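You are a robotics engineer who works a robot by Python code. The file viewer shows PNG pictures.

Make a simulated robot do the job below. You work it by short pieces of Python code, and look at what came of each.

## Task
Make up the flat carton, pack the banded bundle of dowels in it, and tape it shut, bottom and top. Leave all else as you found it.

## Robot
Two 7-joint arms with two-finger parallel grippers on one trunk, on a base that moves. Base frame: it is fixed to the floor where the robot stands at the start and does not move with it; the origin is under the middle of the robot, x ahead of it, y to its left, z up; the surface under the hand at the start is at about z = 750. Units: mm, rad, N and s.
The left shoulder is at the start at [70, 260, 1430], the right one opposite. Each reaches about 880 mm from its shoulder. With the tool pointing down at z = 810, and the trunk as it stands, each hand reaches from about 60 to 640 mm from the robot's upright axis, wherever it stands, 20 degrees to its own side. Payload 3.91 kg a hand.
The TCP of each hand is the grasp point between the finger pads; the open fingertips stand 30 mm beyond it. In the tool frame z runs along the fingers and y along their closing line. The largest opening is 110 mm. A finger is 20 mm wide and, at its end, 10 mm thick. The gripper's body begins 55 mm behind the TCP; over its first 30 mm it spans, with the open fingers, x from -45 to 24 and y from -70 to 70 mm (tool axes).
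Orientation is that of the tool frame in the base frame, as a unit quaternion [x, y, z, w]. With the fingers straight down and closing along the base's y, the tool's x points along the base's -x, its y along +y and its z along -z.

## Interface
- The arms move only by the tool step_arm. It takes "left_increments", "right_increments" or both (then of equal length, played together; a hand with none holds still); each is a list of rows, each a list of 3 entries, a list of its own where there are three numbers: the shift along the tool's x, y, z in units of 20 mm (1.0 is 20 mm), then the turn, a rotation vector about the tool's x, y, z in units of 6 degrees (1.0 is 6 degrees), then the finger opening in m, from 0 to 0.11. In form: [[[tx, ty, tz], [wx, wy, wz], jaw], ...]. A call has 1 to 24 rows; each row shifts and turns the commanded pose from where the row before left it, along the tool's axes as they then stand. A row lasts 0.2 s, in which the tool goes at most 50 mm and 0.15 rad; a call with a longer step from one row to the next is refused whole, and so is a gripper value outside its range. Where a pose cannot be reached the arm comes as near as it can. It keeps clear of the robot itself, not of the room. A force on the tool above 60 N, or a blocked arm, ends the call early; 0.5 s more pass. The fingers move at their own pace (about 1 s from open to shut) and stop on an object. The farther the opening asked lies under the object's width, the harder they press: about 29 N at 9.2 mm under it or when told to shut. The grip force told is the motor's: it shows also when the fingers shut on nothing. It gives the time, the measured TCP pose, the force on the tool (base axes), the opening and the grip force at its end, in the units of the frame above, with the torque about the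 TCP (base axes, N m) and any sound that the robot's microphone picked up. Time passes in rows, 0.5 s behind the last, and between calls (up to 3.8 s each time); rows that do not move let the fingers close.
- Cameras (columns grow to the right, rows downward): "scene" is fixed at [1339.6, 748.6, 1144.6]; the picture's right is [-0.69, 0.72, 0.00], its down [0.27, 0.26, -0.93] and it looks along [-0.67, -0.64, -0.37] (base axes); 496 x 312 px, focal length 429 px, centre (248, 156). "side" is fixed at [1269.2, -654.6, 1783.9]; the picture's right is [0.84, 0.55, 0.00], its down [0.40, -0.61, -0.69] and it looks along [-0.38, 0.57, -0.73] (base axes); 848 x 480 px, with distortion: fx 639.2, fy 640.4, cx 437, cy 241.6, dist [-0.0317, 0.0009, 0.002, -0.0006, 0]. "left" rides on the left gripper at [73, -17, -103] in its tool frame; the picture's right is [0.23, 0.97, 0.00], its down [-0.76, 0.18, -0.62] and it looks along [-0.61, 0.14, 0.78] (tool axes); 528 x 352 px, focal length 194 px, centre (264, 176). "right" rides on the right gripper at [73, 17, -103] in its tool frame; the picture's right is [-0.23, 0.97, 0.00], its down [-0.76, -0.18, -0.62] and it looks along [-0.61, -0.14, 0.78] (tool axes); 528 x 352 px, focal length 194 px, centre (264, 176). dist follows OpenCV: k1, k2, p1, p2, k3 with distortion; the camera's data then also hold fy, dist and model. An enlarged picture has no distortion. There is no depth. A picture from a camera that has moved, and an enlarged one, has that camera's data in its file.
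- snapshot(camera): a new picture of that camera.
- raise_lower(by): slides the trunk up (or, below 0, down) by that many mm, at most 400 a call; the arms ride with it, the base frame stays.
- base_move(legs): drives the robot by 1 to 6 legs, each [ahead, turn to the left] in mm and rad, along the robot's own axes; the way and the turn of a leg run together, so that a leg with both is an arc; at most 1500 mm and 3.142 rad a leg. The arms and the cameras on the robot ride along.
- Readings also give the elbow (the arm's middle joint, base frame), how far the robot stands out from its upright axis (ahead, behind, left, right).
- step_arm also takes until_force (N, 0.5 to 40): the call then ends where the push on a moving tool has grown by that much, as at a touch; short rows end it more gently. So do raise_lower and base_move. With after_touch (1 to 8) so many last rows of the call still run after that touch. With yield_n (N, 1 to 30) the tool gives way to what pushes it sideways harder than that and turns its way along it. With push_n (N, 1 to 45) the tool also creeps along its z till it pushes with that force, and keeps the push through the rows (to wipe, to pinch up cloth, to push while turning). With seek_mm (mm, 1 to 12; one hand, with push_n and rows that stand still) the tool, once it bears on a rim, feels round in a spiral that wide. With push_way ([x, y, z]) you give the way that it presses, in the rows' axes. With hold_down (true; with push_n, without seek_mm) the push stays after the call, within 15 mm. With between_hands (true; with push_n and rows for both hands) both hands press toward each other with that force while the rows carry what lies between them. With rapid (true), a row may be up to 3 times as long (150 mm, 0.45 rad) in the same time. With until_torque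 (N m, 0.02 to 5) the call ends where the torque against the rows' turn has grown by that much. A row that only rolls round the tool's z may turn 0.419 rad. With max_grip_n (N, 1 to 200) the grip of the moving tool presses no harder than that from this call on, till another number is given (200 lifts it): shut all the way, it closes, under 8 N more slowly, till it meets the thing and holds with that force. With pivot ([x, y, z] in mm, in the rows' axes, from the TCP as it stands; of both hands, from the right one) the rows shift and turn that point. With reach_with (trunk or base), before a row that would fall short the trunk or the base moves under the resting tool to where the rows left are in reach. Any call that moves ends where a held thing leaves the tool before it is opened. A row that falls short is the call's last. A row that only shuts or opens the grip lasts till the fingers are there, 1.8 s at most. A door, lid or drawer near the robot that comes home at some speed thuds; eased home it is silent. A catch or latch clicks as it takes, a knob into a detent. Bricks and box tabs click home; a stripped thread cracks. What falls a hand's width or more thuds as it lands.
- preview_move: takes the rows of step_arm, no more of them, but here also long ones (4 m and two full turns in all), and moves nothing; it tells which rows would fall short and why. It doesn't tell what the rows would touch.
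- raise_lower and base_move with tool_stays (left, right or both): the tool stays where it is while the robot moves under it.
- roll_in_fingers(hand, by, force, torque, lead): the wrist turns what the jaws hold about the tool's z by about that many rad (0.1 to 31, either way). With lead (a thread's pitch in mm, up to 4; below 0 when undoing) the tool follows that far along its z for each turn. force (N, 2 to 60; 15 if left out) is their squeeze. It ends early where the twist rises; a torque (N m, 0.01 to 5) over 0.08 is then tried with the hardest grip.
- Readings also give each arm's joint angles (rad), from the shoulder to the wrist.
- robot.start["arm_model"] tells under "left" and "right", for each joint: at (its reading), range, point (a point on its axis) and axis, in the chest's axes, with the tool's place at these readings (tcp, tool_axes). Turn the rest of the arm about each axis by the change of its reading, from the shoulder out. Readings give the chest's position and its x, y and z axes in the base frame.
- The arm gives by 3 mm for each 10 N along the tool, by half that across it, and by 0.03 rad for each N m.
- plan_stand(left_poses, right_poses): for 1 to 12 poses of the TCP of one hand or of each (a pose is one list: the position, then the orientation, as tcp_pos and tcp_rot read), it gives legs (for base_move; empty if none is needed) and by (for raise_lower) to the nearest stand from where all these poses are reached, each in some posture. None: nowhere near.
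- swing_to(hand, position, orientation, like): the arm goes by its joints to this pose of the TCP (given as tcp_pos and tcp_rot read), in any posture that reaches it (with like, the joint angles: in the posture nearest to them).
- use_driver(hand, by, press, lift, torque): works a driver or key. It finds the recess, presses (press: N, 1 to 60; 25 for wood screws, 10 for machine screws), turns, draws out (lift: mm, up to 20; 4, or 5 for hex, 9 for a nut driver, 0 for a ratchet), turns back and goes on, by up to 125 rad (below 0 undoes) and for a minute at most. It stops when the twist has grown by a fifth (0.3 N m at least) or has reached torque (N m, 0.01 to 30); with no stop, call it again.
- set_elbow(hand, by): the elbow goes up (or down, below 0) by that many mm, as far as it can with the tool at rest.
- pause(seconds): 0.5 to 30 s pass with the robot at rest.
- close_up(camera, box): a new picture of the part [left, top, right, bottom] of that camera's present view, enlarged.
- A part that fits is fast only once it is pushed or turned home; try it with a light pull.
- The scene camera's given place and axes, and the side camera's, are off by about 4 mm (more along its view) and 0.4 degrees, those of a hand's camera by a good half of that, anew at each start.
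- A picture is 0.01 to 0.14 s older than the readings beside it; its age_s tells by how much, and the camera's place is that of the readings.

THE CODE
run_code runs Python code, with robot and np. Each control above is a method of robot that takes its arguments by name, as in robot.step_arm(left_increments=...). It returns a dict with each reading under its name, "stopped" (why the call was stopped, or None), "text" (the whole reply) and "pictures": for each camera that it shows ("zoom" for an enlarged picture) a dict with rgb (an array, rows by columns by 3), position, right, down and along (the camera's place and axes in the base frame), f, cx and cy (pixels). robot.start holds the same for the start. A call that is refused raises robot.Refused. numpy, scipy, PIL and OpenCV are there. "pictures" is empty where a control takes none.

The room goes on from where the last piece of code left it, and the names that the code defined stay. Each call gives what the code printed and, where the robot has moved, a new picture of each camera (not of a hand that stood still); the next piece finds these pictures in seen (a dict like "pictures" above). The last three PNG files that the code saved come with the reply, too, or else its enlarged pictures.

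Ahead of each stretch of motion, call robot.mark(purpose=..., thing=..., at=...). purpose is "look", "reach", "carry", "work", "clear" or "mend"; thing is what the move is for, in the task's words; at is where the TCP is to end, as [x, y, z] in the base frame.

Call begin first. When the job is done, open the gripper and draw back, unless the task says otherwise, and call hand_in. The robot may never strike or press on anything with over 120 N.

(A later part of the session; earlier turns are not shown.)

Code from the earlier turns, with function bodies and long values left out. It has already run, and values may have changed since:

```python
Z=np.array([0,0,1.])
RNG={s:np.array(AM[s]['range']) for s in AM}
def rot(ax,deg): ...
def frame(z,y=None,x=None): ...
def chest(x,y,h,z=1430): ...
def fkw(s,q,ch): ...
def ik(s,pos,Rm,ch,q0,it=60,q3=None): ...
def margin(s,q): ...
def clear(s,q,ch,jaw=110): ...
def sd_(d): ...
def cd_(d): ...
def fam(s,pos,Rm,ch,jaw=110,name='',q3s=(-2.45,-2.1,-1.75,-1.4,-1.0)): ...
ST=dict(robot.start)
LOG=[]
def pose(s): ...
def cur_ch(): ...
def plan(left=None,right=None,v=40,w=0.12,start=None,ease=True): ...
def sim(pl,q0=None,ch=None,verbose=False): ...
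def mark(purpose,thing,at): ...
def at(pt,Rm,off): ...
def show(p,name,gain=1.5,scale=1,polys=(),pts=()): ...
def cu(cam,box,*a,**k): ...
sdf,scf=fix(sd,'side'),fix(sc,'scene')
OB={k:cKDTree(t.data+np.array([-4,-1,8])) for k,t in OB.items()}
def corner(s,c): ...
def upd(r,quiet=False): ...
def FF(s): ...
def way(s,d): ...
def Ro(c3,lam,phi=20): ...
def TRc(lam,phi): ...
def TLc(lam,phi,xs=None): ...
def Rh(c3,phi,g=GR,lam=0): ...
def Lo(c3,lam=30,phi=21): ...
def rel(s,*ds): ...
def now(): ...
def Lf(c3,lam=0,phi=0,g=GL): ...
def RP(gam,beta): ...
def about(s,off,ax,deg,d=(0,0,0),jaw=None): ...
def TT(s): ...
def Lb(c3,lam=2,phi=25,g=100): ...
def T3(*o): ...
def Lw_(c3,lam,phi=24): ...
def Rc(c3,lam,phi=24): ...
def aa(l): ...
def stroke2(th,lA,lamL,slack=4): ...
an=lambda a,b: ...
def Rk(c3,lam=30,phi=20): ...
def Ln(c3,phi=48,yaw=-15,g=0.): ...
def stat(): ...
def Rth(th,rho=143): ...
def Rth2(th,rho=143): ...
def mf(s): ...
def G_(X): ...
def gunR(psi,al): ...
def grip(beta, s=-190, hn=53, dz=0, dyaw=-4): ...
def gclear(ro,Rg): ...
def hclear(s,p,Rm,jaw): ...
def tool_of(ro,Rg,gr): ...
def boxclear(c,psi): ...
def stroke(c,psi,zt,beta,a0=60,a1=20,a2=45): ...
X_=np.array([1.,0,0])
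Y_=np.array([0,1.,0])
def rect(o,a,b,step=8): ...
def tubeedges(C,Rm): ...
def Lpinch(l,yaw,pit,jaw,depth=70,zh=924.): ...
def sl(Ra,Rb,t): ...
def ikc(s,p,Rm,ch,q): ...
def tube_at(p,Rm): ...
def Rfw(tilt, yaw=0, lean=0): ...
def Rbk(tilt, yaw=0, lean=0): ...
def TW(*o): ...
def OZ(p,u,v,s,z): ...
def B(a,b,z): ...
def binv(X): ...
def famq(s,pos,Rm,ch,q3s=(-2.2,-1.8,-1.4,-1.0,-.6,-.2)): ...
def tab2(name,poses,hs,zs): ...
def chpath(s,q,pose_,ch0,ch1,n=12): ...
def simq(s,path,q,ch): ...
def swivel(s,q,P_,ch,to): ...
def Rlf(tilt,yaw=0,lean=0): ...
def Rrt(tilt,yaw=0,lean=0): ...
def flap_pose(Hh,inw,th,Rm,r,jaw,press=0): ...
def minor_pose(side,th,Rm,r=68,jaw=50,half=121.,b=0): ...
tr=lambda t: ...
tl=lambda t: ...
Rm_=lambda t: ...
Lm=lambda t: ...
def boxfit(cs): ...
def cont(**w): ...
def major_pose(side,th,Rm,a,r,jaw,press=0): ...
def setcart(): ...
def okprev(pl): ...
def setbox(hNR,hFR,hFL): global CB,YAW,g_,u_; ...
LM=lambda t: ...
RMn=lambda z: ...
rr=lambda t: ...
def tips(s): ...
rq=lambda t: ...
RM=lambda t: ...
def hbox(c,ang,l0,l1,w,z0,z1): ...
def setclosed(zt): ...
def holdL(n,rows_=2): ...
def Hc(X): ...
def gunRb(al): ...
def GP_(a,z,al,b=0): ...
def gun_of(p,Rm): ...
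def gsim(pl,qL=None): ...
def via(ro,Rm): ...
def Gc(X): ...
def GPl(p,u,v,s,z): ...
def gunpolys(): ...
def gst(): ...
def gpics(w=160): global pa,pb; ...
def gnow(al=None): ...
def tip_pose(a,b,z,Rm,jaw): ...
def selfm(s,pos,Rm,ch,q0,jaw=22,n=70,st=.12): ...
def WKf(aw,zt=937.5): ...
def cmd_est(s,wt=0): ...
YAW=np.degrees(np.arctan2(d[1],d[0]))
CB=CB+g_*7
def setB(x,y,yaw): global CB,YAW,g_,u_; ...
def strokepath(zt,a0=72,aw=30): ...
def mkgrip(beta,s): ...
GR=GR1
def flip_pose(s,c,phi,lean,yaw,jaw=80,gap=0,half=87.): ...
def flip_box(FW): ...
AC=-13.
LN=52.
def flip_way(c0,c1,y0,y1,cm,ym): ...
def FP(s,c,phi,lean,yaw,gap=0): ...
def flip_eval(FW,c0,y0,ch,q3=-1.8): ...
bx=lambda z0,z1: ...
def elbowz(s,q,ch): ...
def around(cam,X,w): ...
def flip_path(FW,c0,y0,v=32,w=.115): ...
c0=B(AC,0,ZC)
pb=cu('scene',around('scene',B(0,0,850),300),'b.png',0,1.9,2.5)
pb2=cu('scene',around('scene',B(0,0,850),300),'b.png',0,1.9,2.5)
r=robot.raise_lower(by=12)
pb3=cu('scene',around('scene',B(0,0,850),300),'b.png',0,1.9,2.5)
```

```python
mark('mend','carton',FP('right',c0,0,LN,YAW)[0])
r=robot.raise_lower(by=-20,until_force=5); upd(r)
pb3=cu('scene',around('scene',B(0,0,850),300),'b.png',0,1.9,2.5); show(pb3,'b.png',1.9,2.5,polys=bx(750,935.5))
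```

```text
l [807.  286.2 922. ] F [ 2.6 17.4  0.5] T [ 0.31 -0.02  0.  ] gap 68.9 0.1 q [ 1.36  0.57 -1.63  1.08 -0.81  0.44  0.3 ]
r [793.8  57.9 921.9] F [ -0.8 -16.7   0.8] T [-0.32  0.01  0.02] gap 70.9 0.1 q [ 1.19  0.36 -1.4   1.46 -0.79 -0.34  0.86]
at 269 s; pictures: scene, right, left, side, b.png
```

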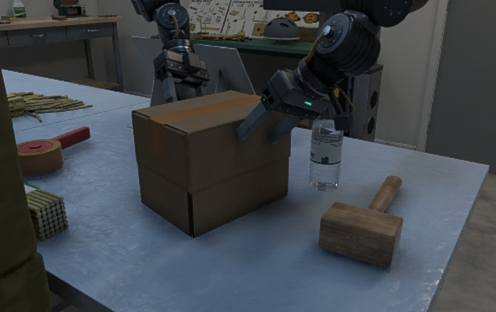

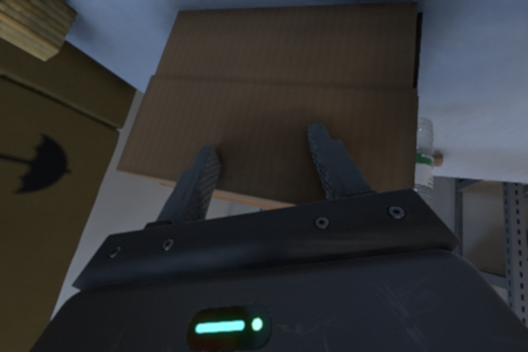

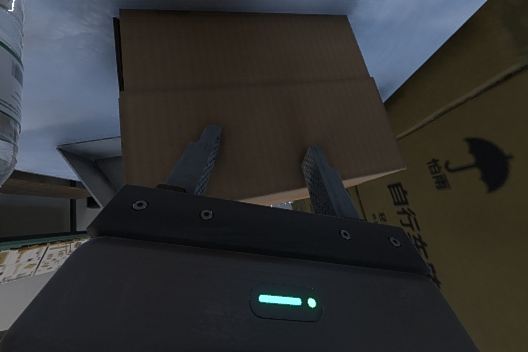

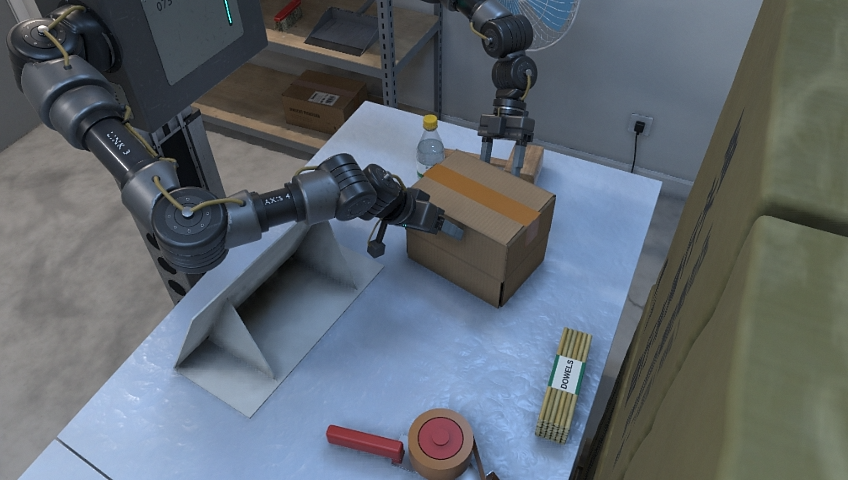

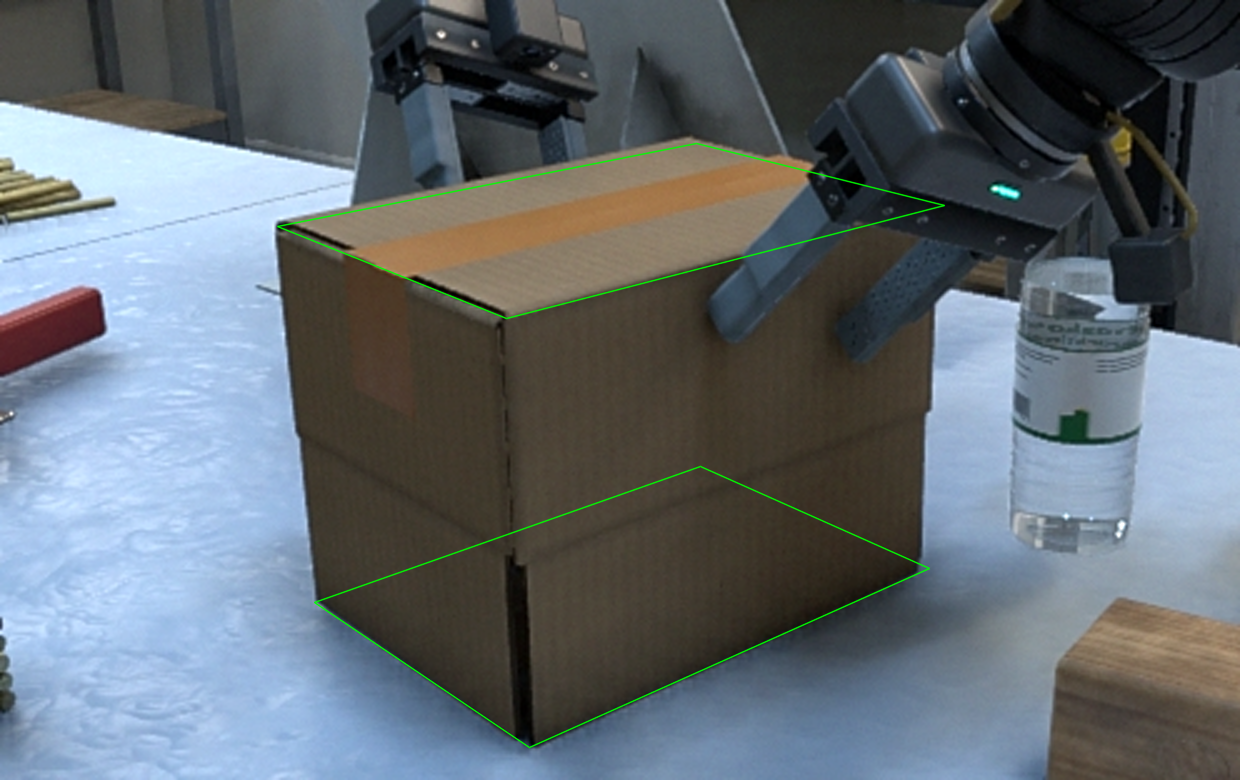

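```python
import linecache
for i,l in enumerate(LOG):
    if 'left_tcp_pos' in l and 'right_tcp_pos' in l:
        print(i,'%5.1f'%l['time'],'L',np.round(l['left_tcp_pos']).astype(int),np.round(l['left_force'],1),'g%3d/%2d'%(l['left_finger_gap'],l['left_finger_force']),'R',np.round(l['right_tcp_pos']).astype(int),np.round(l['right_force'],1),'g%3d/%2d'%(l['right_finger_gap'],l['right_finger_force']))
```

```text
. ] g 40/ 1
38  80.2 L [739 180 782] [-3.   1.7 23.5] g 44/ 0 R [808  -5 863] [-2.6 -2.3 -1.6] g 40/ 2
39  82.2 L [739 180 782] [-2.   1.9 24.1] g 44/ 0 R [809  -8 849] [-2.3 -0.6 -1.9] g 40/ 1
40  84.4 L [739 180 782] [-3.   2.  23.5] g 44/ 0 R [806   2 875] [-2.9 -2.6 -1. ] g 40/ 1
41  85.9 L [740 180 783] [-12.4   0.9  29.6] g 44/ 0 R [806   3 876] [-0.7 -0.9  0.1] g 39/ 0
42  88.8 L [737 179 783] [ 2.2  0.6 27.2] g 44/ 0 R [803 -21 791] [0.2 0.3 0.3] g 39/ 0
43  91.1 L [833 308 794] [ 0.2  0.3 -0.7] g  0/22 R [ 968 -126  807] [0.  0.8 0.8] g  0/23
44  92.7 L [831 307 783] [-1.7  5.7  2.9] g  0/22 R [ 960 -114  788] [ 2.4 -6.8  0.1] g  0/22
45  94.7 L [832 305 784] [-2.5  5.7  3.3] g  0/22 R [ 957 -103  848] [ 1.  -5.3  0.4] g  0/22
46  99.1 L [837 296 779] [-2.6  3.6  1.6] g  0/23 R [909  50 931] [ 0.5 -0.6  0.5] g  0/22
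47 102.6 L [837 294 778] [-0.5 -0.4  1.5] g  0/22 R [940 -57 934] [ 0.2 -0.7 -0.5] g  0/23
48 104.1 L [837 294 778] [-0.2 -0.5  1.6] g  0/23 R [940 -57 934] [ 0.9 -0.9 -0.6] g  0/22
49 106.2 L [837 294 778] [0.3 1.  1.4] g  0/22 R [ 952 -106  855] [-1.1 -0.6  0.1] g  0/22
50 109.2 L [747 141 788] [0.4 1.3 0.1] g  0/22 R [ 952 -107  856] [ 0.3 -0.1  0.4] g  0/23
51 110.4 L [748 143 779] [-0.2  0.7 27.4] g  0/22 R [ 950 -107  858] [-0.5 -0.7  0.8] g  0/22
52 115.6 L [748 143 779] [ 0.7 -1.3 26. ] g  0/22 R [892 108 900] [ 0.  -0.2  1.3] g  0/22
53 117.7 L [748 143 779] [ 0.6 -0.4 26.2] g  0/22 R [920  -3 920] [-0.4  0.   0.2] g  0/23
54 119.7 L [748 143 779] [ 0.1  0.5 25.7] g  0/22 R [920  -3 920] [-0.2  0.   0.5] g  0/22
55 121.9 L [748 143 779] [0.3 0.2 8.2] g  0/22 R [887 147 884] [-1.7 -4.   9.8] g  0/ 0
56 124.9 L [749 142 780] [-0.7 -1.6  9.9] g  0/22 R [888 147 884] [-4.4 -5.1 11.9] g  0/ 0
57 127.4 L [750 141 780] [ 0.1  0.  12.9] g  0/22 R [923  48 920] [ 0.7  0.1 -1.1] g  0/ 0
58 128.9 L [750 141 780] [ 0.1 -0.7 12.2] g  0/22 R [923  48 920] [-0.3 -0.7  0.2] g  0/ 0
59 132.5 L [728 116 932] [-0.1  0.9  0.4] g 44/ 0 R [924  47 919] [ 0.6 -0.4 -0.1] g  0/ 0
60 133.8 L [777 135 932] [0. 0. 0.] g 37/ 0 R [924  47 919] [ 0.5 -0.3 -1. ] g  0/ 0
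61 134.5 L [775 136 933] [-0.3  0.2  1.9] g  3/28 R [924  47 919] [0.2 0.6 0.4] g  0/ 0
62 140.5 L [ 839  260 1021] [-0.6  0.8 -1.4] g  3/29 R [ 925   -9 1080] [0.6 0.2 0.2] g 51/ 0
63 142.3 L [ 839  259 1007] [ 0.1 -1.  -0.9] g  3/28 R [ 925   -9 1080] [ 0.7 -0.1  1. ] g 51/ 0
64 144.0 L [ 838  258 1006] [ 0.5 -0.2  0.1] g  3/29 R [ 925  -10 1080] [-0.2 -0.2 -0.7] g 51/ 0
65 144.7 L [ 839  260 1006] [ 0.7 -0.1  0. ] g 23/ 0 R [ 925   -9 1081] [ 0.5 -0.3 -0.7] g 51/ 0
66 146.3 L [ 839  258 1066] [-0.3 -0.9 -0.2] g 23/ 0 R [ 925  -11 1080] [ 0.1 -0.3  0. ] g 51/ 0
67 150.0 L [ 633  170 1012] [-0.6 -0.4  0.4] g  0/22 R [ 925  -12 1081] [ 0.7 -0.2  0.1] g 51/ 0
68 152.3 L [ 632  169 1013] [ 1.1 -0.2  1. ] g  0/22 R [ 925  -12 1081] [ 0.4 -0.4 -0.9] g 51/ 0
69 154.9 L [ 632  174 1014] [-0.8 -0.3 -1.1] g  0/22 R [ 910  139 1079] [ 0.5 -0.9  0.1] g 51/ 0
70 156.1 L [ 632  174 1014] [ 0.8  0.  -0.4] g  0/22 R [ 954  155 1025] [ 0.   0.  -0.4] g 51/ 0
71 158.7 L [716 159 997] [-2.   0.4  3.3] g  0/22 R [ 872  163 1010] [2.9 0.4 2.5] g 51/ 0
72 162.3 L [738 159 948] [-1.5  0.5  3.6] g  0/23 R [863 165 945] [ 0.3 -0.8  1.8] g 50/ 0
73 164.0 L [735 161 966] [ 0.6 -1.3  2.5] g  0/22 R [860 166 966] [-0.5  0.4  1.9] g 51/ 0
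74 166.8 L [733 160 930] [-0.7  0.1  4.1] g  0/22 R [876 162 930] [-1.1  0.1  3.2] g 50/ 0
75 169.1 L [ 743  205 1070] [-0.6  0.1  0.3] g 21/ 0 R [ 847  151 1082] [-0.4  0.2  0.1] g 51/ 0
76 171.4 L [ 742  206 1070] [-0.8  0.7  0.1] g 21/ 0 R [ 862   46 1083] [ 0.3 -0.6 -0.6] g 51/ 0
77 174.5 L [ 816  316 1028] [-0.1 -0.1  0.1] g 31/ 0 R [ 811  132 1014] [-0.1 -0.5  0.6] g106/ 0
78 176.1 L [ 816  316 1028] [ 0.1 -0.3  0.3] g 31/ 0 R [812 134 951] [-0.7 -0.6  3.8] g106/ 0
79 178.6 L [ 812  243 1003] [1.5 1.2 7.3] g 31/ 0 R [811 133 953] [ 0.  -1.3  3.5] g105/ 0
80 180.3 L [811 224 968] [-1.2  2.9  8.5] g 31/ 0 R [811 133 953] [ 1.2 -2.4  2.8] g105/ 0
81 183.3 L [811 224 969] [-3.   0.7 10.4] g 31/ 0 R [ 804   40 1027] [ 0.8 -1.   0.5] g 60/ 0
82 186.0 L [811 227 968] [-0.6  1.3  9. ] g 31/ 0 R [812 117 995] [-0.1 -0.6  8.2] g 60/ 0
83 187.5 L [811 226 968] [-1.   0.9 10.3] g 31/ 0 R [811 124 969] [0.  0.6 5.1] g 60/ 0
84 189.6 L [812 175 973] [0.4 2.2 2.2] g 31/ 0 R [813 126 967] [-2.1 -2.4  9.4] g 60/ 0
85 190.8 L [812 176 968] [ 0.  -1.8 11.1] g 31/ 0 R [812 128 967] [0.3 0.9 7.1] g 60/ 0
86 191.5 L [812 176 968] [ 0.  -1.3 13.7] g 31/ 0 R [812 128 967] [0.3 1.4 5.4] g 60/ 0
87 196.1 L [812 177 968] [-2.1 -0.3 13.3] g 31/ 0 R [ 887 -296  855] [-0.5  0.   1.1] g 50/ 0
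88 197.6 L [812 177 968] [-2.6 -0.8 13.6] g 31/ 0 R [ 902 -290  783] [0.1 0.5 0.1] g 35/ 0
89 198.1 L [812 177 968] [-2.1  0.2 13.5] g 31/ 0 R [ 902 -290  783] [ 0.2 -0.1 -0.3] g 21/29
90 203.2 L [812 177 968] [-1.2 -0.7 13.5] g 31/ 0 R [ 964  158 1086] [ 0.6  0.  -4.1] g 22/29
91 205.0 L [812 177 968] [-3.5 -0.6 14.7] g 31/ 0 R [ 935  163 1087] [ 4.5 -1.  -3.3] g 22/29
92 206.7 L [812 177 968] [-3.6  0.3 15.3] g 31/ 0 R [ 934  161 1122] [ 4.9 -0.1 -3.7] g 22/28
93 209.0 L [812 177 968] [ 0.6 -1.5 11.7] g 31/ 0 R [ 912  167 1149] [1.2 0.2 2.1] g 22/28
94 210.7 L [812 177 968] [ 0.  -0.2 11.9] g 31/ 0 R [ 860  171 1148] [0.6 0.9 4.4] g 22/29
95 213.5 L [817 176 968] [ 7.2 -1.6 13. ] g 30/ 0 R [ 861  171 1147] [ 0.7 -0.3  5.7] g 22/28
96 215.2 L [816 176 968] [ 6.1 -1.3 16.8] g 31/ 0 R [ 861  172 1147] [-0.2  0.4  0.6] g 22/29
97 217.1 L [795 253 969] [ 0.5 -0.9  3.2] g 55/ 0 R [ 861  172 1147] [-0.6 -0.8  2.6] g 22/29
98 217.6 L [795 254 968] [-1.4 -0.7  8.5] g 54/ 0 R [ 861  172 1147] [0.7 0.3 2.5] g 22/28
99 222.5 L [795 254 968] [ 0.4 -0.7  9. ] g 54/ 0 R [ 573  194 1067] [-0.1  1.   6.5] g 23/29
100 224.4 L [795 254 968] [-0.1 -1.4  8.7] g 54/ 0 R [ 551  199 1068] [-0.2 -0.7  0.5] g 22/28
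101 226.6 L [796 254 968] [2.6 0.6 9.5] g 54/ 0 R [ 516  202 1037] [-11.2   1.5  10.1] g 23/29
102 227.6 L [796 253 968] [-2.5  0.4  8.2] g 54/ 0 R [ 518  198 1039] [ 0.2  0.7 -4.1] g 22/29
103 229.0 L [796 254 969] [-3.1 -1.   8.1] g 54/ 0 R [ 520  197 1026] [ 0.7  0.3 -3.8] g 22/28
104 230.0 L [794 254 968] [-0.2 -0.4  8.1] g 54/ 0 R [ 523  197 1039] [-3.2 -0.2 -4.7] g 22/29
105 232.5 L [796 254 968] [ 1.2 -1.2  9.3] g 54/ 0 R [525 197 998] [-4.2  0.4 -3.1] g 22/29
106 235.0 L [796 254 968] [ 5.  -0.9  9.4] g 54/ 0 R [ 606  190 1060] [-8.2  0.1 -2.2] g 22/28
107 236.5 L [796 254 968] [ 0.2 -0.3  8.5] g 55/ 0 R [ 581  193 1055] [-0.1  0.6 -4.7] g 21/28
108 238.0 L [796 253 968] [ 0.7 -0.1  9.1] g 55/ 0 R [ 598  191 1052] [-0.1  0.  -4. ] g 21/28
109 239.3 L [796 253 968] [ 0.8 -0.9  9.3] g 55/ 0 R [ 547  195 1031] [ 0.2  1.4 -4.7] g 21/28
110 245.2 L [ 818  318 1056] [0.6 0.1 0.1] g 68/ 0 R [ 910 -304  958] [-0.6 -0.6 -3.7] g 21/28
111 246.3 L [ 818  318 1056] [0.1 0.2 0.6] g 68/ 0 R [ 910 -301  957] [ 0.   0.1 -4.5] g 21/29
112 248.8 L [819 317 906] [-0.1 -0.2  0.5] g 68/ 0 R [ 909 -302  808] [-0.1 -0.2 -5.1] g 21/29
113 251.2 L [819 318 905] [-0.4  0.   0.5] g 68/ 0 R [ 927 -300  783] [-0.4  0.4 -3.6] g 21/28
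114 251.9 L [818 318 905] [0.2 0.2 0.7] g 68/ 0 R [ 929 -300  784] [-0.6 -0.4  0.3] g 54/ 0
115 256.5 L [810 295 907] [0.5 0.1 0.3] g 68/ 0 R [793  49 908] [ 0.4  0.5 -0.3] g 70/ 0
116 257.3 L [810 288 905] [-0.9  0.7 -0.6] g 68/ 0 R [795  57 906] [ 0.7 -0.2 -0.8] g 70/ 0
117 258.4 L [810 288 905] [ 0.7  8.8 -0.4] g 68/ 0 R [795  58 906] [-0.7 -9.2  1.1] g 70/ 0
118 260.3 L [ 777  273 1044] [-0.8 -0.3 -0.4] g 68/ 0 R [ 774   54 1046] [-0.4  0.  -0.4] g 70/ 0
119 262.3 L [809 287 907] [0.4 0.5 0.6] g 68/ 0 R [793  56 903] [-0.7 -0.4 -0.2] g 70/ 0
120 264.8 L [806 285 930] [ 1.6 18.   0.5] g 68/ 0 R [795  58 930] [ -0.9 -18.   -0.8] g 70/ 0
121 265.8 L [806 286 930] [ 1.3 17.2 -0.9] g 68/ 0 R [795  58 930] [ -0.9 -18.2  -0.4] g 70/ 0
122 266.7 L [806 286 941] [ 0.9 19.2 -0.4] g 68/ 0 R [793  58 941] [ -2.  -18.1  -0.3] g 70/ 0
123 268.7 L [807 286 922] [ 2.6 17.4  0.5] g 68/ 0 R [794  58 922] [ -0.8 -16.7   0.8] g 70/ 0
at 269 s; pictures: none, as the robot has not moved
```

```python
CBn,YAWn=CB.copy(),YAW; GRold=GR
print(RNG['left'].round(2).tolist())
zt=855
GR=mkgrip(52,8)
def stroke(zt): return [GP_(134,zt-50,76),GP_(134,zt,73),GP_(122,zt+12,72),GP_(60,zt+12,70),GP_(0,zt+12,70),GP_(-60,zt+12,68),GP_(-95,zt+12,58),GP_(-122,zt+12,48),GP_(-136,zt-5,43),GP_(-134,zt-52,42)]
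def tape_eval(h,z,q3=-1.7):
    ch=chest(169,-2,h,z); S=stroke(zt)
    q,e=ik('right',S[0][0],S[0][1],ch,[1.3,.2,q3,.8,0,.3,.3],q3=q3); qs=[q]; me=e
    for p,Rm,j in S[1:]:
        q,e=ikc('right',p,Rm,ch,q); qs.append(q); me=max(me,e)
    c=[clear('right',q,ch,22)['board'] for q in qs]
    return me,np.array(qs),c
import time; t0=time.time()
for x,y,yw in [(800,176,-5),(825,176,-5),(845,172,-5),(845,180,0),(865,172,-5)]:
    setB(x,y,yw); setclosed(zt)
    gc=[gclear(*gun_of(p,Rm)) for p,Rm,j in stroke(zt)]
    print((x,y,yw),'gun',{k:min(c[k] for c in gc) for k in ('board','bottle')})
    for h in (7,13,20,27):
        out=[]
        for z in (1220,1270,1320):
            me,qs,c=tape_eval(h,z); out.append('%d: e%2d q4 %.2f..%.2f q2 %.2f m%.2f b%3d'%(z,me,qs[:,3].min(),qs[:,3].max(),qs[:,1].min(),min(margin('right',q) for q in qs),min(c)))
        print('   h',h,' | '.join(out))
print(time.time()-t0)
setB(CBn[0],CBn[1],YAWn); setclosed(937)
```

```text
[[-1.15, 2.97], [-0.4, 2.57], [-2.57, 2.57], [0.03, 2.51], [-1.47, 1.47], [-2.01, 2.01], [-3.0, 3.0]]
(800, 176, -5) gun {'board': 119, 'bottle': 43}
   h 7 1220: e 0 q4 0.64..2.21 q2 -0.39 m0.01 b 51 | 1270: e 0 q4 0.54..2.16 q2 -0.39 m0.01 b 51 | 1320: e 1 q4 0.23..2.09 q2 -0.19 m0.20 b 40
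   h 13 1220: e15 q4 0.93..2.29 q2 -0.39 m0.01 b 51 | 1270: e 0 q4 0.88..2.23 q2 -0.18 m0.01 b  1 | 1320: e 2 q4 0.78..2.17 q2 -0.39 m0.01 b 51
   h 20 1220: e37 q4 1.17..2.40 q2 -0.39 m0.01 b 51 | 1270: e33 q4 1.12..2.32 q2 -0.39 m0.01 b  6 | 1320: e 0 q4 1.05..2.25 q2 -0.14 m0.26 b 51
   h 27 1220: e52 q4 1.35..2.47 q2 -0.39 m0.01 b 51 | 1270: e25 q4 1.31..2.40 q2 -0.39 m0.01 b 51 | 1320: e 0 q4 1.24..2.34 q2 0.05 m0.17 b 51
(825, 176, -5) gun {'board': 121, 'bottle': 41}
   h 7 1220: e307 q4 0.04..0.13 q2 -0.39 m0.01 b 72 | 1270: e297 q4 0.04..0.05 q2 -0.39 m0.01 b-39 | 1320: e23 q4 0.40..2.05 q2 -0.13 m0.28 b 39
   h 13 1220: e 0 q4 0.71..2.26 q2 -0.39 m0.01 b 38 | 1270: e 0 q4 0.63..2.19 q2 -0.35 m0.05 b 38 | 1320: e 0 q4 0.45..2.13 q2 0.02 m0.35 b 39
   h 20 1220: e21 q4 1.01..2.35 q2 -0.39 m0.01 b 38 | 1270: e18 q4 0.96..2.29 q2 -0.39 m0.01 b 38 | 1320: e 0 q4 0.87..2.22 q2 -0.23 m0.01 b 39
   h 27 1220: e43 q4 1.22..2.45 q2 -0.39 m0.01 b 38 | 1270: e13 q4 1.18..2.39 q2 -0.39 m0.01 b 38 | 1320: e 0 q4 1.11..2.31 q2 0.03 m0.20 b 39
(845, 172, -5) gun {'board': 120, 'bottle': 47}
   h 7 1220: e293 q4 0.04..0.22 q2 -0.39 m0.01 b 65 | 1270: e285 q4 0.04..0.45 q2 -0.39 m0.01 b -7 | 1320: e41 q4 0.28..2.02 q2 -0.18 m0.22 b 33
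   h 13 1220: e 0 q4 0.38..2.23 q2 -0.09 m0.02 b 33 | 1270: e 3 q4 0.32..2.18 q2 -0.02 m0.29 b 33 | 1320: e292 q4 0.04..0.10 q2 -0.39 m0.01 b -9
   h 20 1220: e12 q4 0.87..2.33 q2 -0.37 m0.01 b 33 | 1270: e 0 q4 0.81..2.27 q2 -0.11 m0.25 b 33 | 1320: e 0 q4 0.70..2.19 q2 0.15 m0.01 b 31
   h 27 1220: e34 q4 1.11..2.44 q2 -0.39 m0.01 b 26 | 1270: e 0 q4 1.07..2.37 q2 -0.37 m0.01 b 33 | 1320: e 0 q4 0.99..2.29 q2 0.25 m0.02 b -5
(845, 180, 0) gun {'board': 111, 'bottle': 56}
   h 7 1220: e46 q4 0.34..2.21 q2 -0.17 m0.23 b 26 | 1270: e52 q4 0.38..2.14 q2 -0.17 m0.24 b 25 | 1320: e60 q4 0.26..2.05 q2 -0.20 m0.20 b 25
   h 13 1220: e308 q4 0.04..0.11 q2 -0.37 m0.01 b121 | 1270: e23 q4 0.39..2.22 q2 -0.02 m0.29 b -8 | 1320: e32 q4 0.23..2.13 q2 -0.10 m0.19 b 23
   h 20 1220: e 0 q4 0.66..2.39 q2 -0.15 m0.12 b 26 | 1270: e 0 q4 0.57..2.31 q2 0.20 m0.20 b  2 | 1320: e 0 q4 0.32..2.22 q2 0.09 m0.29 b 12
   h 27 1220: e 0 q4 0.98..2.48 q2 0.25 m0.03 b 26 | 1270: e 0 q4 0.93..2.42 q2 0.18 m0.01 b 26 | 1320: e 0 q4 0.83..2.32 q2 0.39 m0.19 b 22
(865, 172, -5) gun {'board': 124, 'bottle': 50}
   h 7 1220: e45 q4 0.34..2.13 q2 -0.16 m0.24 b 22 | 1270: e50 q4 0.33..2.07 q2 -0.16 m0.24 b 22 | 1320: e59 q4 0.30..1.98 q2 -0.17 m0.23 b 22
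   h 13 1220: e294 q4 0.04..0.10 q2 -0.39 m0.01 b107 | 1270: e20 q4 0.40..2.15 q2 -0.00 m0.35 b 22 | 1320: e31 q4 0.22..2.06 q2 -0.08 m0.18 b 20
   h 20 1220: e 0 q4 0.66..2.31 q2 -0.13 m0.01 b 22 | 1270: e 0 q4 0.58..2.24 q2 -0.36 m0.01 b 22 | 1320: e 0 q4 0.36..2.16 q2 0.13 m0.32 b  7
   h 27 1220: e17 q4 0.97..2.40 q2 -0.39 m0.01 b 22 | 1270: e 0 q4 0.92..2.33 q2 0.08 m0.18 b 22 | 1320: e 0 q4 0.83..2.25 q2 0.33 m0.10 b-19
6.068528652191162
at 269 s; pictures: none, as the robot has not moved
```

```python
for s_ in (8,25):
  GR=mkgrip(52,s_); print('=== s',s_)
  for x,y,yw in [(815,165,-10),(835,160,-10),(815,150,-15),(835,145,-15),(820,135,-20),(840,128,-20),(830,110,-26)]:
    setB(x,y,yw); setclosed(zt)
    gc=[gclear(*gun_of(p,Rm)) for p,Rm,j in stroke(zt)]; hc=[hclear('right',p,Rm,22) for p,Rm,j in stroke(zt)]
    print((x,y,yw),'gun',{k:min(c[k] for c in gc) for k in ('board','bottle')},'hand',{k:min(c[k] for c in hc) for k in ('board','bottle')})
    for h in (7,13,20):
        out=[]
        for z in (1270,1320,1370):
            me,qs,c=tape_eval(h,z); out.append('%d: e%2d q4 %.2f..%.2f q2 %.2f m%.2f b%3d'%(z,me,qs[:,3].min(),qs[:,3].max(),qs[:,1].min(),min(margin('right',q) for q in qs),min(c)))
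        print('   h',h,' | '.join(out))
setB(CBn[0],CBn[1],YAWn); setclosed(937)
```

```text
=== s 8
(815, 165, -10) gun {'board': 124, 'bottle': 35} hand {'board': 50, 'bottle': 70}
   h 7 1270: e 0 q4 0.64..2.08 q2 -0.34 m0.06 b 50 | 1320: e 0 q4 0.47..2.03 q2 -0.37 m0.03 b 50 | 1370: e264 q4 0.04..0.04 q2 -0.39 m0.01 b-13
   h 13 1270: e13 q4 0.93..2.15 q2 -0.39 m0.01 b 50 | 1320: e 0 q4 0.84..2.10 q2 -0.30 m0.10 b 50 | 1370: e 0 q4 0.69..2.01 q2 -0.03 m0.14 b 50
   h 20 1270: e49 q4 1.16..2.25 q2 -0.39 m0.01 b 50 | 1320: e 0 q4 1.09..2.19 q2 -0.10 m0.30 b 50 | 1370: e 0 q4 0.98..2.08 q2 -0.27 m0.14 b 50
(835, 160, -10) gun {'board': 122, 'bottle': 40} hand {'board': 39, 'bottle': 61}
   h 7 1270: e 1 q4 0.24..2.08 q2 -0.16 m0.20 b 18 | 1320: e284 q4 0.04..0.05 q2 -0.39 m0.01 b-23 | 1370: e23 q4 0.42..1.92 q2 -0.08 m0.33 b 39
   h 13 1270: e 0 q4 0.78..2.14 q2 -0.26 m0.01 b 22 | 1320: e 0 q4 0.66..2.09 q2 -0.33 m0.07 b 39 | 1370: e 0 q4 0.42..1.99 q2 0.02 m0.34 b 39
   h 20 1270: e24 q4 1.05..2.24 q2 -0.39 m0.01 b 39 | 1320: e 0 q4 0.97..2.18 q2 -0.13 m0.27 b 39 | 1370: e 0 q4 0.85..2.06 q2 0.12 m0.01 b 39
(815, 150, -15) gun {'board': 123, 'bottle': 33} hand {'board': 51, 'bottle': 61}
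   h 7 1270: e 8 q4 0.87..2.01 q2 -0.39 m0.01 b 51 | 1320: e 0 q4 0.77..1.98 q2 -0.33 m0.07 b 51 | 1370: e 0 q4 0.59..1.91 q2 -0.14 m0.26 b 51
   h 13 1270: e66 q4 1.08..2.17 q2 -0.39 m0.01 b 18 | 1320: e 0 q4 1.01..2.05 q2 -0.23 m0.18 b 51 | 1370: e 0 q4 0.89..1.98 q2 -0.34 m0.06 b 51
   h 20 1270: e44 q4 1.28..2.19 q2 -0.39 m0.01 b 51 | 1320: e 0 q4 1.21..2.13 q2 -0.04 m0.01 b 11 | 1370: e 0 q4 1.12..2.07 q2 -0.19 m0.21 b 51
(835, 145, -15) gun {'board': 123, 'bottle': 38} hand {'board': 44, 'bottle': 53}
   h 7 1270: e 0 q4 0.69..2.01 q2 -0.30 m0.07 b 44 | 1320: e 0 q4 0.55..1.97 q2 -0.29 m0.11 b 44 | 1370: e 3 q4 0.28..1.89 q2 -0.11 m0.24 b 44
   h 13 1270: e11 q4 0.96..2.08 q2 -0.39 m0.01 b 27 | 1320: e 0 q4 0.87..2.04 q2 -0.25 m0.15 b 44 | 1370: e 0 q4 0.73..1.97 q2 -0.39 m0.01 b 44
   h 20 1270: e31 q4 1.18..2.19 q2 -0.39 m0.01 b 44 | 1320: e 0 q4 1.11..2.13 q2 -0.04 m0.36 b 44 | 1370: e 0 q4 1.01..2.06 q2 -0.24 m0.01 b 44
(820, 135, -20) gun {'board': 123, 'bottle': 30} hand {'board': 50, 'bottle': 48}
   h 7 1270: e15 q4 1.00..1.95 q2 -0.39 m0.01 b 50 | 1320: e 0 q4 0.91..1.91 q2 -0.33 m0.07 b 50 | 1370: e 0 q4 0.78..1.86 q2 -0.34 m0.06 b 50
   h 13 1270: e28 q4 1.18..2.04 q2 -0.39 m0.01 b 50 | 1320: e 0 q4 1.11..1.99 q2 -0.24 m0.01 b 50 | 1370: e 0 q4 1.01..1.94 q2 -0.26 m0.14 b 50
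   h 20 1270: e47 q4 1.37..2.15 q2 -0.39 m0.01 b 50 | 1320: e46 q4 1.30..2.09 q2 -0.39 m0.01 b 50 | 1370: e 0 q4 1.21..2.04 q2 -0.14 m0.26 b 50
(840, 128, -20) gun {'board': 123, 'bottle': 39} hand {'board': 46, 'bottle': 44}
   h 7 1270: e 4 q4 0.86..1.94 q2 -0.39 m0.01 b 46 | 1320: e 0 q4 0.76..1.91 q2 -0.29 m0.11 b 46 | 1370: e 0 q4 0.59..1.85 q2 -0.33 m0.07 b 46
   h 13 1270: e17 q4 1.08..2.03 q2 -0.39 m0.01 b 46 | 1320: e 0 q4 1.00..1.97 q2 -0.20 m0.20 b 46 | 1370: e 0 q4 0.88..1.93 q2 -0.24 m0.16 b 46
   h 20 1270: e35 q4 1.28..2.13 q2 -0.39 m0.01 b 46 | 1320: e 0 q4 1.21..2.08 q2 -0.03 m0.01 b 11 | 1370: e 0 q4 1.11..2.02 q2 -0.14 m0.26 b 46
(830, 110, -26) gun {'board': 119, 'bottle': 37} hand {'board': 50, 'bottle': 38}
   h 7 1270: e22 q4 1.11..1.91 q2 -0.39 m0.01 b 50 | 1320: e 0 q4 1.04..1.87 q2 -0.36 m0.05 b 50 | 1370: e 0 q4 0.92..1.81 q2 -0.32 m0.08 b 50
   h 13 1270: e33 q4 1.28..2.00 q2 -0.39 m0.01 b 50 | 1320: e 0 q4 1.21..1.95 q2 -0.22 m0.01 b 41 | 1370: e 0 q4 1.12..1.90 q2 -0.23 m0.17 b 50
   h 20 1270: e47 q4 1.45..2.11 q2 -0.39 m0.01 b 50 | 1320: e45 q4 1.39..2.04 q2 -0.39 m0.01 b 50 | 1370: e 0 q4 1.30..2.00 q2 -0.10 m0.30 b 50
=== s 25
(815, 165, -10) gun {'board': 124, 'bottle': 35} hand {'board': 34, 'bottle': 62}
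   h 7 1270: e 0 q4 0.54..2.06 q2 -0.30 m0.10 b 34 | 1320: e 1 q4 0.22..2.00 q2 -0.17 m0.19 b 34 | 1370: e15 q4 0.46..1.90 q2 -0.06 m0.34 b 34
   h 13 1270: e 0 q4 0.87..2.13 q2 -0.29 m0.01 b 32 | 1320: e 0 q4 0.76..2.07 q2 -0.37 m0.03 b 34 | 1370: e 0 q4 0.57..1.97 q2 0.01 m0.30 b 34
   h 20 1270: e29 q4 1.12..2.23 q2 -0.39 m0.01 b 34 | 1320: e 0 q4 1.03..2.16 q2 -0.16 m0.25 b 34 | 1370: e 0 q4 0.91..2.03 q2 0.10 m0.01 b 34
(835, 160, -10) gun {'board': 122, 'bottle': 40} hand {'board': 23, 'bottle': 57}
   h 7 1270: e291 q4 0.04..0.04 q2 -0.39 m0.01 b-15 | 1320: e17 q4 0.47..1.97 q2 -0.06 m0.34 b 23 | 1370: e32 q4 0.20..1.88 q2 -0.18 m0.16 b 23
   h 13 1270: e 0 q4 0.71..2.11 q2 -0.23 m0.17 b 23 | 1320: e 0 q4 0.55..2.05 q2 0.03 m0.35 b 23 | 1370: e256 q4 0.04..0.11 q2 -0.39 m0.01 b-10
   h 20 1270: e20 q4 1.00..2.20 q2 -0.39 m0.01 b 23 | 1320: e 0 q4 0.91..2.15 q2 -0.22 m0.10 b 23 | 1370: e 0 q4 0.76..2.03 q2 0.11 m0.07 b 23
(815, 150, -15) gun {'board': 123, 'bottle': 33} hand {'board': 38, 'bottle': 54}
   h 7 1270: e 0 q4 0.81..2.00 q2 -0.33 m0.07 b 38 | 1320: e 0 q4 0.68..1.96 q2 -0.32 m0.08 b 38 | 1370: e 0 q4 0.44..1.87 q2 -0.11 m0.29 b 38
   h 13 1270: e49 q4 1.04..2.14 q2 -0.39 m0.01 b 38 | 1320: e 0 q4 0.95..2.04 q2 -0.32 m0.08 b 38 | 1370: e 0 q4 0.81..1.94 q2 -0.06 m0.12 b 38
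   h 20 1270: e36 q4 1.24..2.16 q2 -0.39 m0.01 b 38 | 1320: e 0 q4 1.17..2.12 q2 -0.08 m0.32 b 38 | 1370: e 0 q4 1.06..2.03 q2 -0.22 m0.14 b 38
(835, 145, -15) gun {'board': 123, 'bottle': 38} hand {'board': 27, 'bottle': 50}
   h 7 1270: e 0 q4 0.61..1.99 q2 -0.26 m0.14 b 27 | 1320: e 0 q4 0.39..1.94 q2 -0.13 m0.27 b 27 | 1370: e254 q4 0.04..0.04 q2 -0.39 m0.01 b-30
   h 13 1270: e 0 q4 0.91..2.06 q2 -0.22 m0.01 b 22 | 1320: e 0 q4 0.80..2.02 q2 -0.22 m0.14 b 27 | 1370: e 0 q4 0.63..1.93 q2 -0.01 m0.32 b 27
   h 20 1270: e24 q4 1.14..2.17 q2 -0.39 m0.01 b 27 | 1320: e 0 q4 1.06..2.11 q2 -0.10 m0.31 b 27 | 1370: e 9 q4 0.94..2.00 q2 -0.10 m0.01 b 27
(820, 135, -20) gun {'board': 123, 'bottle': 30} hand {'board': 37, 'bottle': 43}
   h 7 1270: e 0 q4 0.95..1.93 q2 -0.32 m0.01 b 37 | 1320: e 0 q4 0.85..1.91 q2 -0.34 m0.06 b 37 | 1370: e 0 q4 0.69..1.83 q2 -0.32 m0.08 b 37
   h 13 1270: e63 q4 1.14..2.08 q2 -0.39 m0.01 b 37 | 1320: e 0 q4 1.06..1.97 q2 -0.21 m0.19 b 37 | 1370: e 0 q4 0.94..1.91 q2 -0.28 m0.12 b 37
   h 20 1270: e40 q4 1.33..2.13 q2 -0.39 m0.01 b 37 | 1320: e 0 q4 1.26..2.07 q2 -0.06 m0.01 b 14 | 1370: e 0 q4 1.15..2.01 q2 -0.17 m0.23 b 37
(840, 128, -20) gun {'board': 123, 'bottle': 39} hand {'board': 29, 'bottle': 40}
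   h 7 1270: e 0 q4 0.80..1.93 q2 -0.29 m0.12 b 29 | 1320: e 0 q4 0.68..1.90 q2 -0.27 m0.13 b 29 | 1370: e 0 q4 0.44..1.81 q2 -0.12 m0.28 b 29
   h 13 1270: e52 q4 1.03..2.06 q2 -0.39 m0.01 b 29 | 1320: e 0 q4 0.94..1.97 q2 -0.18 m0.22 b 29 | 1370: e 0 q4 0.81..1.89 q2 -0.31 m0.09 b 29
   h 20 1270: e27 q4 1.24..2.11 q2 -0.39 m0.01 b 29 | 1320: e 0 q4 1.16..2.06 q2 -0.04 m0.36 b 29 | 1370: e 0 q4 1.05..1.99 q2 -0.15 m0.16 b 29
(830, 110, -26) gun {'board': 119, 'bottle': 37} hand {'board': 37, 'bottle': 33}
   h 7 1270: e13 q4 1.07..1.89 q2 -0.39 m0.01 b 37 | 1320: e 0 q4 0.98..1.85 q2 -0.30 m0.10 b 37 | 1370: e 0 q4 0.85..1.79 q2 -0.30 m0.10 b 37
   h 13 1270: e26 q4 1.25..1.98 q2 -0.39 m0.01 b 37 | 1320: e 0 q4 1.17..1.93 q2 -0.23 m0.10 b 37 | 1370: e 0 q4 1.06..1.88 q2 -0.22 m0.19 b 37
   h 20 1270: e40 q4 1.42..2.09 q2 -0.39 m0.01 b 37 | 1320: e 0 q4 1.34..2.03 q2 -0.05 m0.01 b 12 | 1370: e 0 q4 1.25..1.98 q2 -0.10 m0.30 b 37
at 269 s; pictures: none, as the robot has not moved
```

```python
GR=GRold
HB=187.
def pinch_rel(tau,aT=-120.,zT=33.):
    zt_=np.array([cd_(tau),0,-sd_(tau)]); Rm=frame(zt_,x=np.array([sd_(tau),0,cd_(tau)]))
    return np.array([aT,85.5,zT-HB/2]),Rm
def BR(yaw,roll,pitch=0): return rot(Z,yaw)@rot(Y_,pitch)@rot(X_,roll)
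TAU=27; pr_,Rr_=pinch_rel(TAU)
gg=np.linspace(-1,1,9); BXP=np.array([[122*a,87*b,HB/2*c] for a in gg for b in gg for c in gg if max(abs(a),abs(b),abs(c))>.99])
def boxpts(p,Rm): Rb=Rm@Rr_.T; return p-Rb@pr_+BXP@Rb.T
def bclear(path):
    m={}
    for p,Rm,j in path:
        P=boxpts(p,Rm)
        for k,v in [('table',P[:,2].min()-750)]+[(k,OB[k].query(P)[0].min()) for k in ('board','bottle','mallet','dowels')]: m.setdefault(k,[]).append(round(v))
    return m
def HP(c,yaw,roll,pitch=0,jaw=0): Rb=BR(yaw,roll,pitch); return (np.array(c,float)+Rb@pr_,Rb@Rr_,jaw)
S0=HP([833,108,750+HB/2],10,0); E0=HP([815,142,750+HB/2],-17,180)
ch=cur_ch(); print(ch[0])
sv=OB.pop('carton')
fam('left',S0[0],S0[1],ch,16,'start',q3s=(-2.45,-2.1,-1.75,-1.4,-1.0,-.6,-.2)); fam('left',E0[0],E0[1],ch,16,'end',q3s=(-2.45,-2.1,-1.75,-1.4,-1.0,-.6,-.2))
E1=(E0[0],BR(-17,180,15)@Rr_); fam('left',E1[0],E1[1],ch,16,'end pivot 15',q3s=(-2.45,-2.1,-1.75,-1.4,-1.0,-.6,-.2))
OB['carton']=sv
```

```text
[ 169.7   -1.5 1264. ]
-- start left [700. 171. 783.]
    [ 1.2   0.15 -2.45  1.59  0.12 -1.45 -0.8 ] m0.12 {'board': 54, 'bottle': 36, 'mallet': 170, 'dowels': 363, 'table': 12}
    [ 0.83  0.26 -2.1   1.47  1.18 -1.2  -2.14] m0.29 {'board': 54, 'bottle': 36, 'mallet': 160, 'dowels': 363, 'table': 12}
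    [ 0.63  0.29 -1.75  1.47  1.17 -1.02 -2.43] m0.30 {'board': 54, 'bottle': 36, 'mallet': 170, 'dowels': 363, 'table': 12}
    [ 0.43  0.26 -1.4   1.49  1.08 -0.84 -2.66] m0.34 {'board': 54, 'bottle': 36, 'mallet': 170, 'dowels': 363, 'table': 12}
    [ 0.21  0.15 -1.    1.52  0.91 -0.66 -2.92] m0.08 {'board': 54, 'bottle': 36, 'mallet': 170, 'dowels': 363, 'table': 12}
    [-0.07 -0.32 -0.2   1.58  0.38 -0.38  2.8 ] m0.08 {'board': 54, 'bottle': 36, 'mallet': 170, 'dowels': 363, 'table': 12}
-- end left [675.  95. 904.]
    [ 0.52  0.2  -1.75  1.23  1.41  0.12  0.73] m0.05 {'board': 28, 'bottle': 80, 'mallet': 189, 'dowels': 388, 'table': -9}
    [ 0.35  0.22 -1.4   1.32  1.12  0.33  0.58] m0.34 {'board': 28, 'bottle': 80, 'mallet': 207, 'dowels': 388, 'table': 5}
    [ 0.17  0.17 -1.    1.41  0.71  0.5   0.35] m0.57 {'board': 28, 'bottle': 80, 'mallet': 207, 'dowels': 388, 'table': 13}
    [ 0.01  0.04 -0.6   1.46  0.21  0.58  0.07] m0.44 {'board': 28, 'bottle': 80, 'mallet': 207, 'dowels': 388, 'table': 13}
    [-0.07 -0.15 -0.2   1.45 -0.33  0.57 -0.23] m0.25 {'board': 28, 'bottle': 80, 'mallet': 207, 'dowels': 388, 'table': 13}
-- end pivot 15 left [675.  95. 904.]
    [ 0.56  0.32 -1.75  1.56  1.25 -0.15  0.53] m0.22 {'board': 19, 'bottle': 79, 'mallet': 186, 'dowels': 385, 'table': 34}
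    [ 0.36  0.32 -1.4   1.61  0.97 -0.01  0.41] m0.50 {'board': 19, 'bottle': 79, 'mallet': 210, 'dowels': 385, 'table': 34}
    [ 0.14  0.25 -1.    1.65  0.61  0.11  0.24] m0.65 {'board': 19, 'bottle': 79, 'mallet': 216, 'dowels': 385, 'table': 34}
    [-0.04  0.08 -0.6   1.68  0.19  0.17  0.04] m0.48 {'board': 19, 'bottle': 79, 'mallet': 216, 'dowels': 385, 'table': 34}
    [-0.14 -0.17 -0.2   1.68 -0.28  0.16 -0.19] m0.23 {'board': 19, 'bottle': 79, 'mallet': 216, 'dowels': 385, 'table': 34}
at 269 s; pictures: none, as the robot has not moved
```

```python
for nm,P_,q_ in [('start',S0,[.63,.29,-1.75,1.47,1.17,-1.02,-2.43]),('end',E0,[.35,.22,-1.4,1.32,1.12,.33,.58]),('end15',E1,[.36,.32,-1.4,1.61,.97,0,.41]),('now',pose('left'),ST['left_joint angles'])]:
    q,e=ik('left',P_[0],P_[1],ch,q_); p,Rm,Ts=fkw('left',q,ch); print(nm,q.round(2),[t[0].round().astype(int).tolist() for t in Ts],p.round(),Rm[:,2].round(2))
print(OZ(sdf,365,101,1,750),OZ(sdf,250,231,1,750),OZ(sdf,57,440,1,750),OZ(sdf,662,181,1,750))
```

```text
start [ 0.63  0.29 -1.75  1.47  1.17 -1.02 -2.43] [[216, 193, 1264], [207, 265, 1264], [266, 305, 1176], [409, 369, 960], [468, 174, 843], [533, 142, 869], [581, 150, 844]] [700. 171. 783.] [ 0.88  0.15 -0.45]
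end [ 0.35  0.22 -1.4   1.32  1.12  0.33  0.58] [[216, 193, 1264], [207, 265, 1264], [242, 294, 1160], [335, 333, 913], [438, 154, 803], [513, 145, 818], [560, 131, 843]] [675.  95. 904.] [ 0.85 -0.26  0.45]
end15 [ 0.36  0.32 -1.4   1.61  0.97 -0.01  0.41] [[216, 193, 1264], [207, 265, 1264], [240, 306, 1163], [329, 373, 921], [425, 172, 848], [497, 150, 865], [549, 134, 876]] [675.  95. 904.] [ 0.94 -0.29  0.21]
now [ 1.35  0.57 -1.63  1.08 -0.81  0.43  0.3 ] [[216, 193, 1264], [207, 265, 1264], [292, 338, 1243], [509, 483, 1189], [728, 423, 1132], [762, 403, 1064], [775, 369, 1023]] [807. 286. 922.] [ 0.24 -0.62 -0.75]
[254.2 512.8 750. ] [352.2 -40.9 750. ] [ 433.7 -598.1  750. ] [1079.7  643.8  750. ]
at 269 s; pictures: none, as the robot has not moved
```

```python
TAU=25; pr_,Rr_=pinch_rel(TAU,zT=34)
qL=np.array(ST['left_joint angles']); qR=np.array(ST['right_joint angles']); ch=cur_ch()
cA=B(AC,0,896.); print('now vs model',[(pose(s)[0]-FP(s,cA,0,LN,YAW)[0]).round(1) for s in ('left','right')])
CBs=np.array([833,108,0.]); YS=10.
def slide_way():
    out={'left':[],'right':[]}
    for t,k in [(0,0),(.08,.15),(.22,.38),(.4,.62),(.6,.82),(.78,.94),(.92,1),(1,1)]:
        y=YAWn+(YS-YAWn)*k; c=CBn*(1-t)+CBs*t+rot(Z,y)@X_*AC+Z*896
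        for s in out: out[s].append(FP(s,c,0,LN,y))
    return out
SW=slide_way(); sv=OB.pop('carton'); qq=sim(SW); OB['carton']=sv; print(qq)
setB(*CBs[:2],YS); setclosed(937)
S0=HP([*CBs[:2],750+HB/2],YS,0,jaw=16); L0=SW['left'][-1]; R0=SW['right'][-1]
RT=Rrt(0,YAW,35); Rtop=lambda z:(at(B(0,-45,z),RT,[10,0,30]),RT,70)
WL=[(B(-55,135,965),sl(L0[1],S0[1],.2),55),(B(-150,115,985),sl(L0[1],S0[1],.6),35),(B(-180,88,900),sl(L0[1],S0[1],.92),16),(S0[0]-48*S0[1][:,2],S0[1],16)]
WR=[(B(-20,-130,965),sl(R0[1],RT,.3),70),(B(-8,-100,985),sl(R0[1],RT,.8),70),Rtop(950),Rtop(941)]
pl=plan(left=WL,right=WR,start={'left':L0,'right':R0},w=.135); q2=sim(pl,q0=qq,verbose=False)
q2=sim({'left':pl['left']},q0=qq,verbose=True)
setB(CBn[0],CBn[1],YAWn); setclosed(937)
```

```text
now vs model [array([-0.5,  1.7,  0.2]), array([ 0.9, -0.4,  0.1])]
sim left 7 rows err 0 margin 0.67 {'board': 208, 'bottle': 56, 'mallet': 123, 'dowels': 297, 'table': 131} end [ 1.25  0.59 -1.5   1.41 -0.73  0.03  0.64]
sim right 7 rows err 0 margin 0.66 {'board': 58, 'bottle': 225, 'mallet': 335, 'dowels': 231, 'table': 131} end [ 1.24  0.45 -1.44  1.26 -0.81  0.07  0.53]
   arm-arm 177
{'left': array([ 1.25 ,  0.591, -1.496,  1.408, -0.728,  0.026,  0.638]), 'right': array([ 1.242,  0.45 , -1.438,  1.258, -0.806,  0.071,  0.532])}
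sim left 18 rows err 129 margin 0.01 {'board': 11, 'bottle': 34, 'mallet': 152, 'dowels': 308, 'carton': 2, 'table': 27} end [ 1.27 -0.24 -2.56  1.57 -1.46 -1.22  0.97]
sim right 18 rows err 0 margin 0.33 {'board': 87, 'bottle': 256, 'mallet': 363, 'dowels': 235, 'carton': 6, 'table': 141} end [ 1.48  0.05 -1.63  0.61 -1.13  0.52  0.6 ]
   arm-arm 141
    [785. 221. 931.] [ 1.28  0.61 -1.51  1.47 -0.75 -0.02  0.62] 0 {'board': 206, 'bottle': 54, 'mallet': 152, 'dowels': 308, 'carton': 8, 'table': 140}
    [773. 228. 948.] [ 1.33  0.64 -1.54  1.57 -0.8  -0.11  0.6 ] 0 {'board': 199, 'bottle': 45, 'mallet': 176, 'dowels': 329, 'carton': 17, 'table': 155}
    [761. 232. 961.] [ 1.38  0.66 -1.56  1.66 -0.85 -0.19  0.58] 0 {'board': 191, 'bottle': 41, 'mallet': 199, 'dowels': 346, 'carton': 28, 'table': 167}
    [750. 229. 968.] [ 1.42  0.65 -1.59  1.75 -0.9  -0.29  0.57] 0 {'board': 178, 'bottle': 37, 'mallet': 206, 'dowels': 358, 'carton': 31, 'table': 174}
    [736. 224. 973.] [ 1.45  0.63 -1.62  1.84 -0.95 -0.4   0.58] 0 {'board': 163, 'bottle': 34, 'mallet': 211, 'dowels': 371, 'carton': 32, 'table': 180}
    [720. 218. 977.] [ 1.48  0.61 -1.66  1.93 -1.02 -0.51  0.61] 0 {'board': 148, 'bottle': 35, 'mallet': 219, 'dowels': 385, 'carton': 33, 'table': 185}
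    [703. 211. 981.] [ 1.52  0.56 -1.7   2.02 -1.11 -0.62  0.67] 0 {'board': 134, 'bottle': 38, 'mallet': 228, 'dowels': 399, 'carton': 33, 'table': 189}
    [687. 205. 983.] [ 1.55  0.5  -1.75  2.09 -1.23 -0.71  0.77] 0 {'board': 123, 'bottle': 45, 'mallet': 237, 'dowels': 412, 'carton': 34, 'table': 193}
    [673. 199. 985.] [ 1.58  0.41 -1.81  2.16 -1.36 -0.8   0.9 ] 0 {'board': 116, 'bottle': 52, 'mallet': 246, 'dowels': 424, 'carton': 33, 'table': 196}
    [663. 194. 985.] [ 1.64  0.29 -1.94  2.2  -1.46 -0.85  1.06] 0 {'board': 102, 'bottle': 58, 'mallet': 251, 'dowels': 433, 'carton': 32, 'table': 198}
    [655. 188. 977.] [ 1.74  0.1  -2.17  2.22 -1.45 -0.9   1.25] 0 {'board': 87, 'bottle': 61, 'mallet': 251, 'dowels': 437, 'carton': 28, 'table': 193}
    [648. 180. 962.] [ 1.78 -0.14 -2.41  2.21 -1.45 -0.92  1.47] 0 {'board': 72, 'bottle': 64, 'mallet': 248, 'dowels': 437, 'carton': 22, 'table': 181}
    [643. 172. 941.] [ 1.75 -0.31 -2.56  2.16 -1.46 -0.92  1.55] 7 {'board': 58, 'bottle': 67, 'mallet': 240, 'dowels': 431, 'carton': 20, 'table': 164}
    [641. 166. 917.] [ 1.68 -0.3  -2.56  2.05 -1.46 -0.94  1.38] 28 {'board': 46, 'bottle': 67, 'mallet': 232, 'dowels': 415, 'carton': 12, 'table': 143}
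    [641. 163. 892.] [ 1.57 -0.26 -2.56  1.94 -1.46 -1.03  1.2 ] 42 {'board': 45, 'bottle': 55, 'mallet': 215, 'dowels': 398, 'carton': 2, 'table': 114}
    [646. 162. 856.] [ 1.52 -0.39 -2.56  1.78 -1.46 -0.88  1.14] 66 {'board': 11, 'bottle': 95, 'mallet': 246, 'dowels': 388, 'carton': 9, 'table': 96}
    [653. 163. 822.] [ 1.33 -0.21 -2.56  1.67 -1.46 -1.22  0.97] 75 {'board': 37, 'bottle': 49, 'mallet': 183, 'dowels': 389, 'carton': 2, 'table': 45}
    [657. 164. 804.] [ 1.27 -0.24 -2.56  1.57 -1.46 -1.22  0.97] 129 {'board': 23, 'bottle': 62, 'mallet': 190, 'dowels': 387, 'carton': 2, 'table': 27}
sim left 18 rows err 129 margin 0.01 {'board': 11, 'bottle': 34, 'mallet': 152, 'dowels': 308, 'carton': 2, 'table': 27} end [ 1.27 -0.24 -2.56  1.57 -1.46 -1.22  0.97]
   arm-arm 140
at 269 s; pictures: none, as the robot has not moved
```

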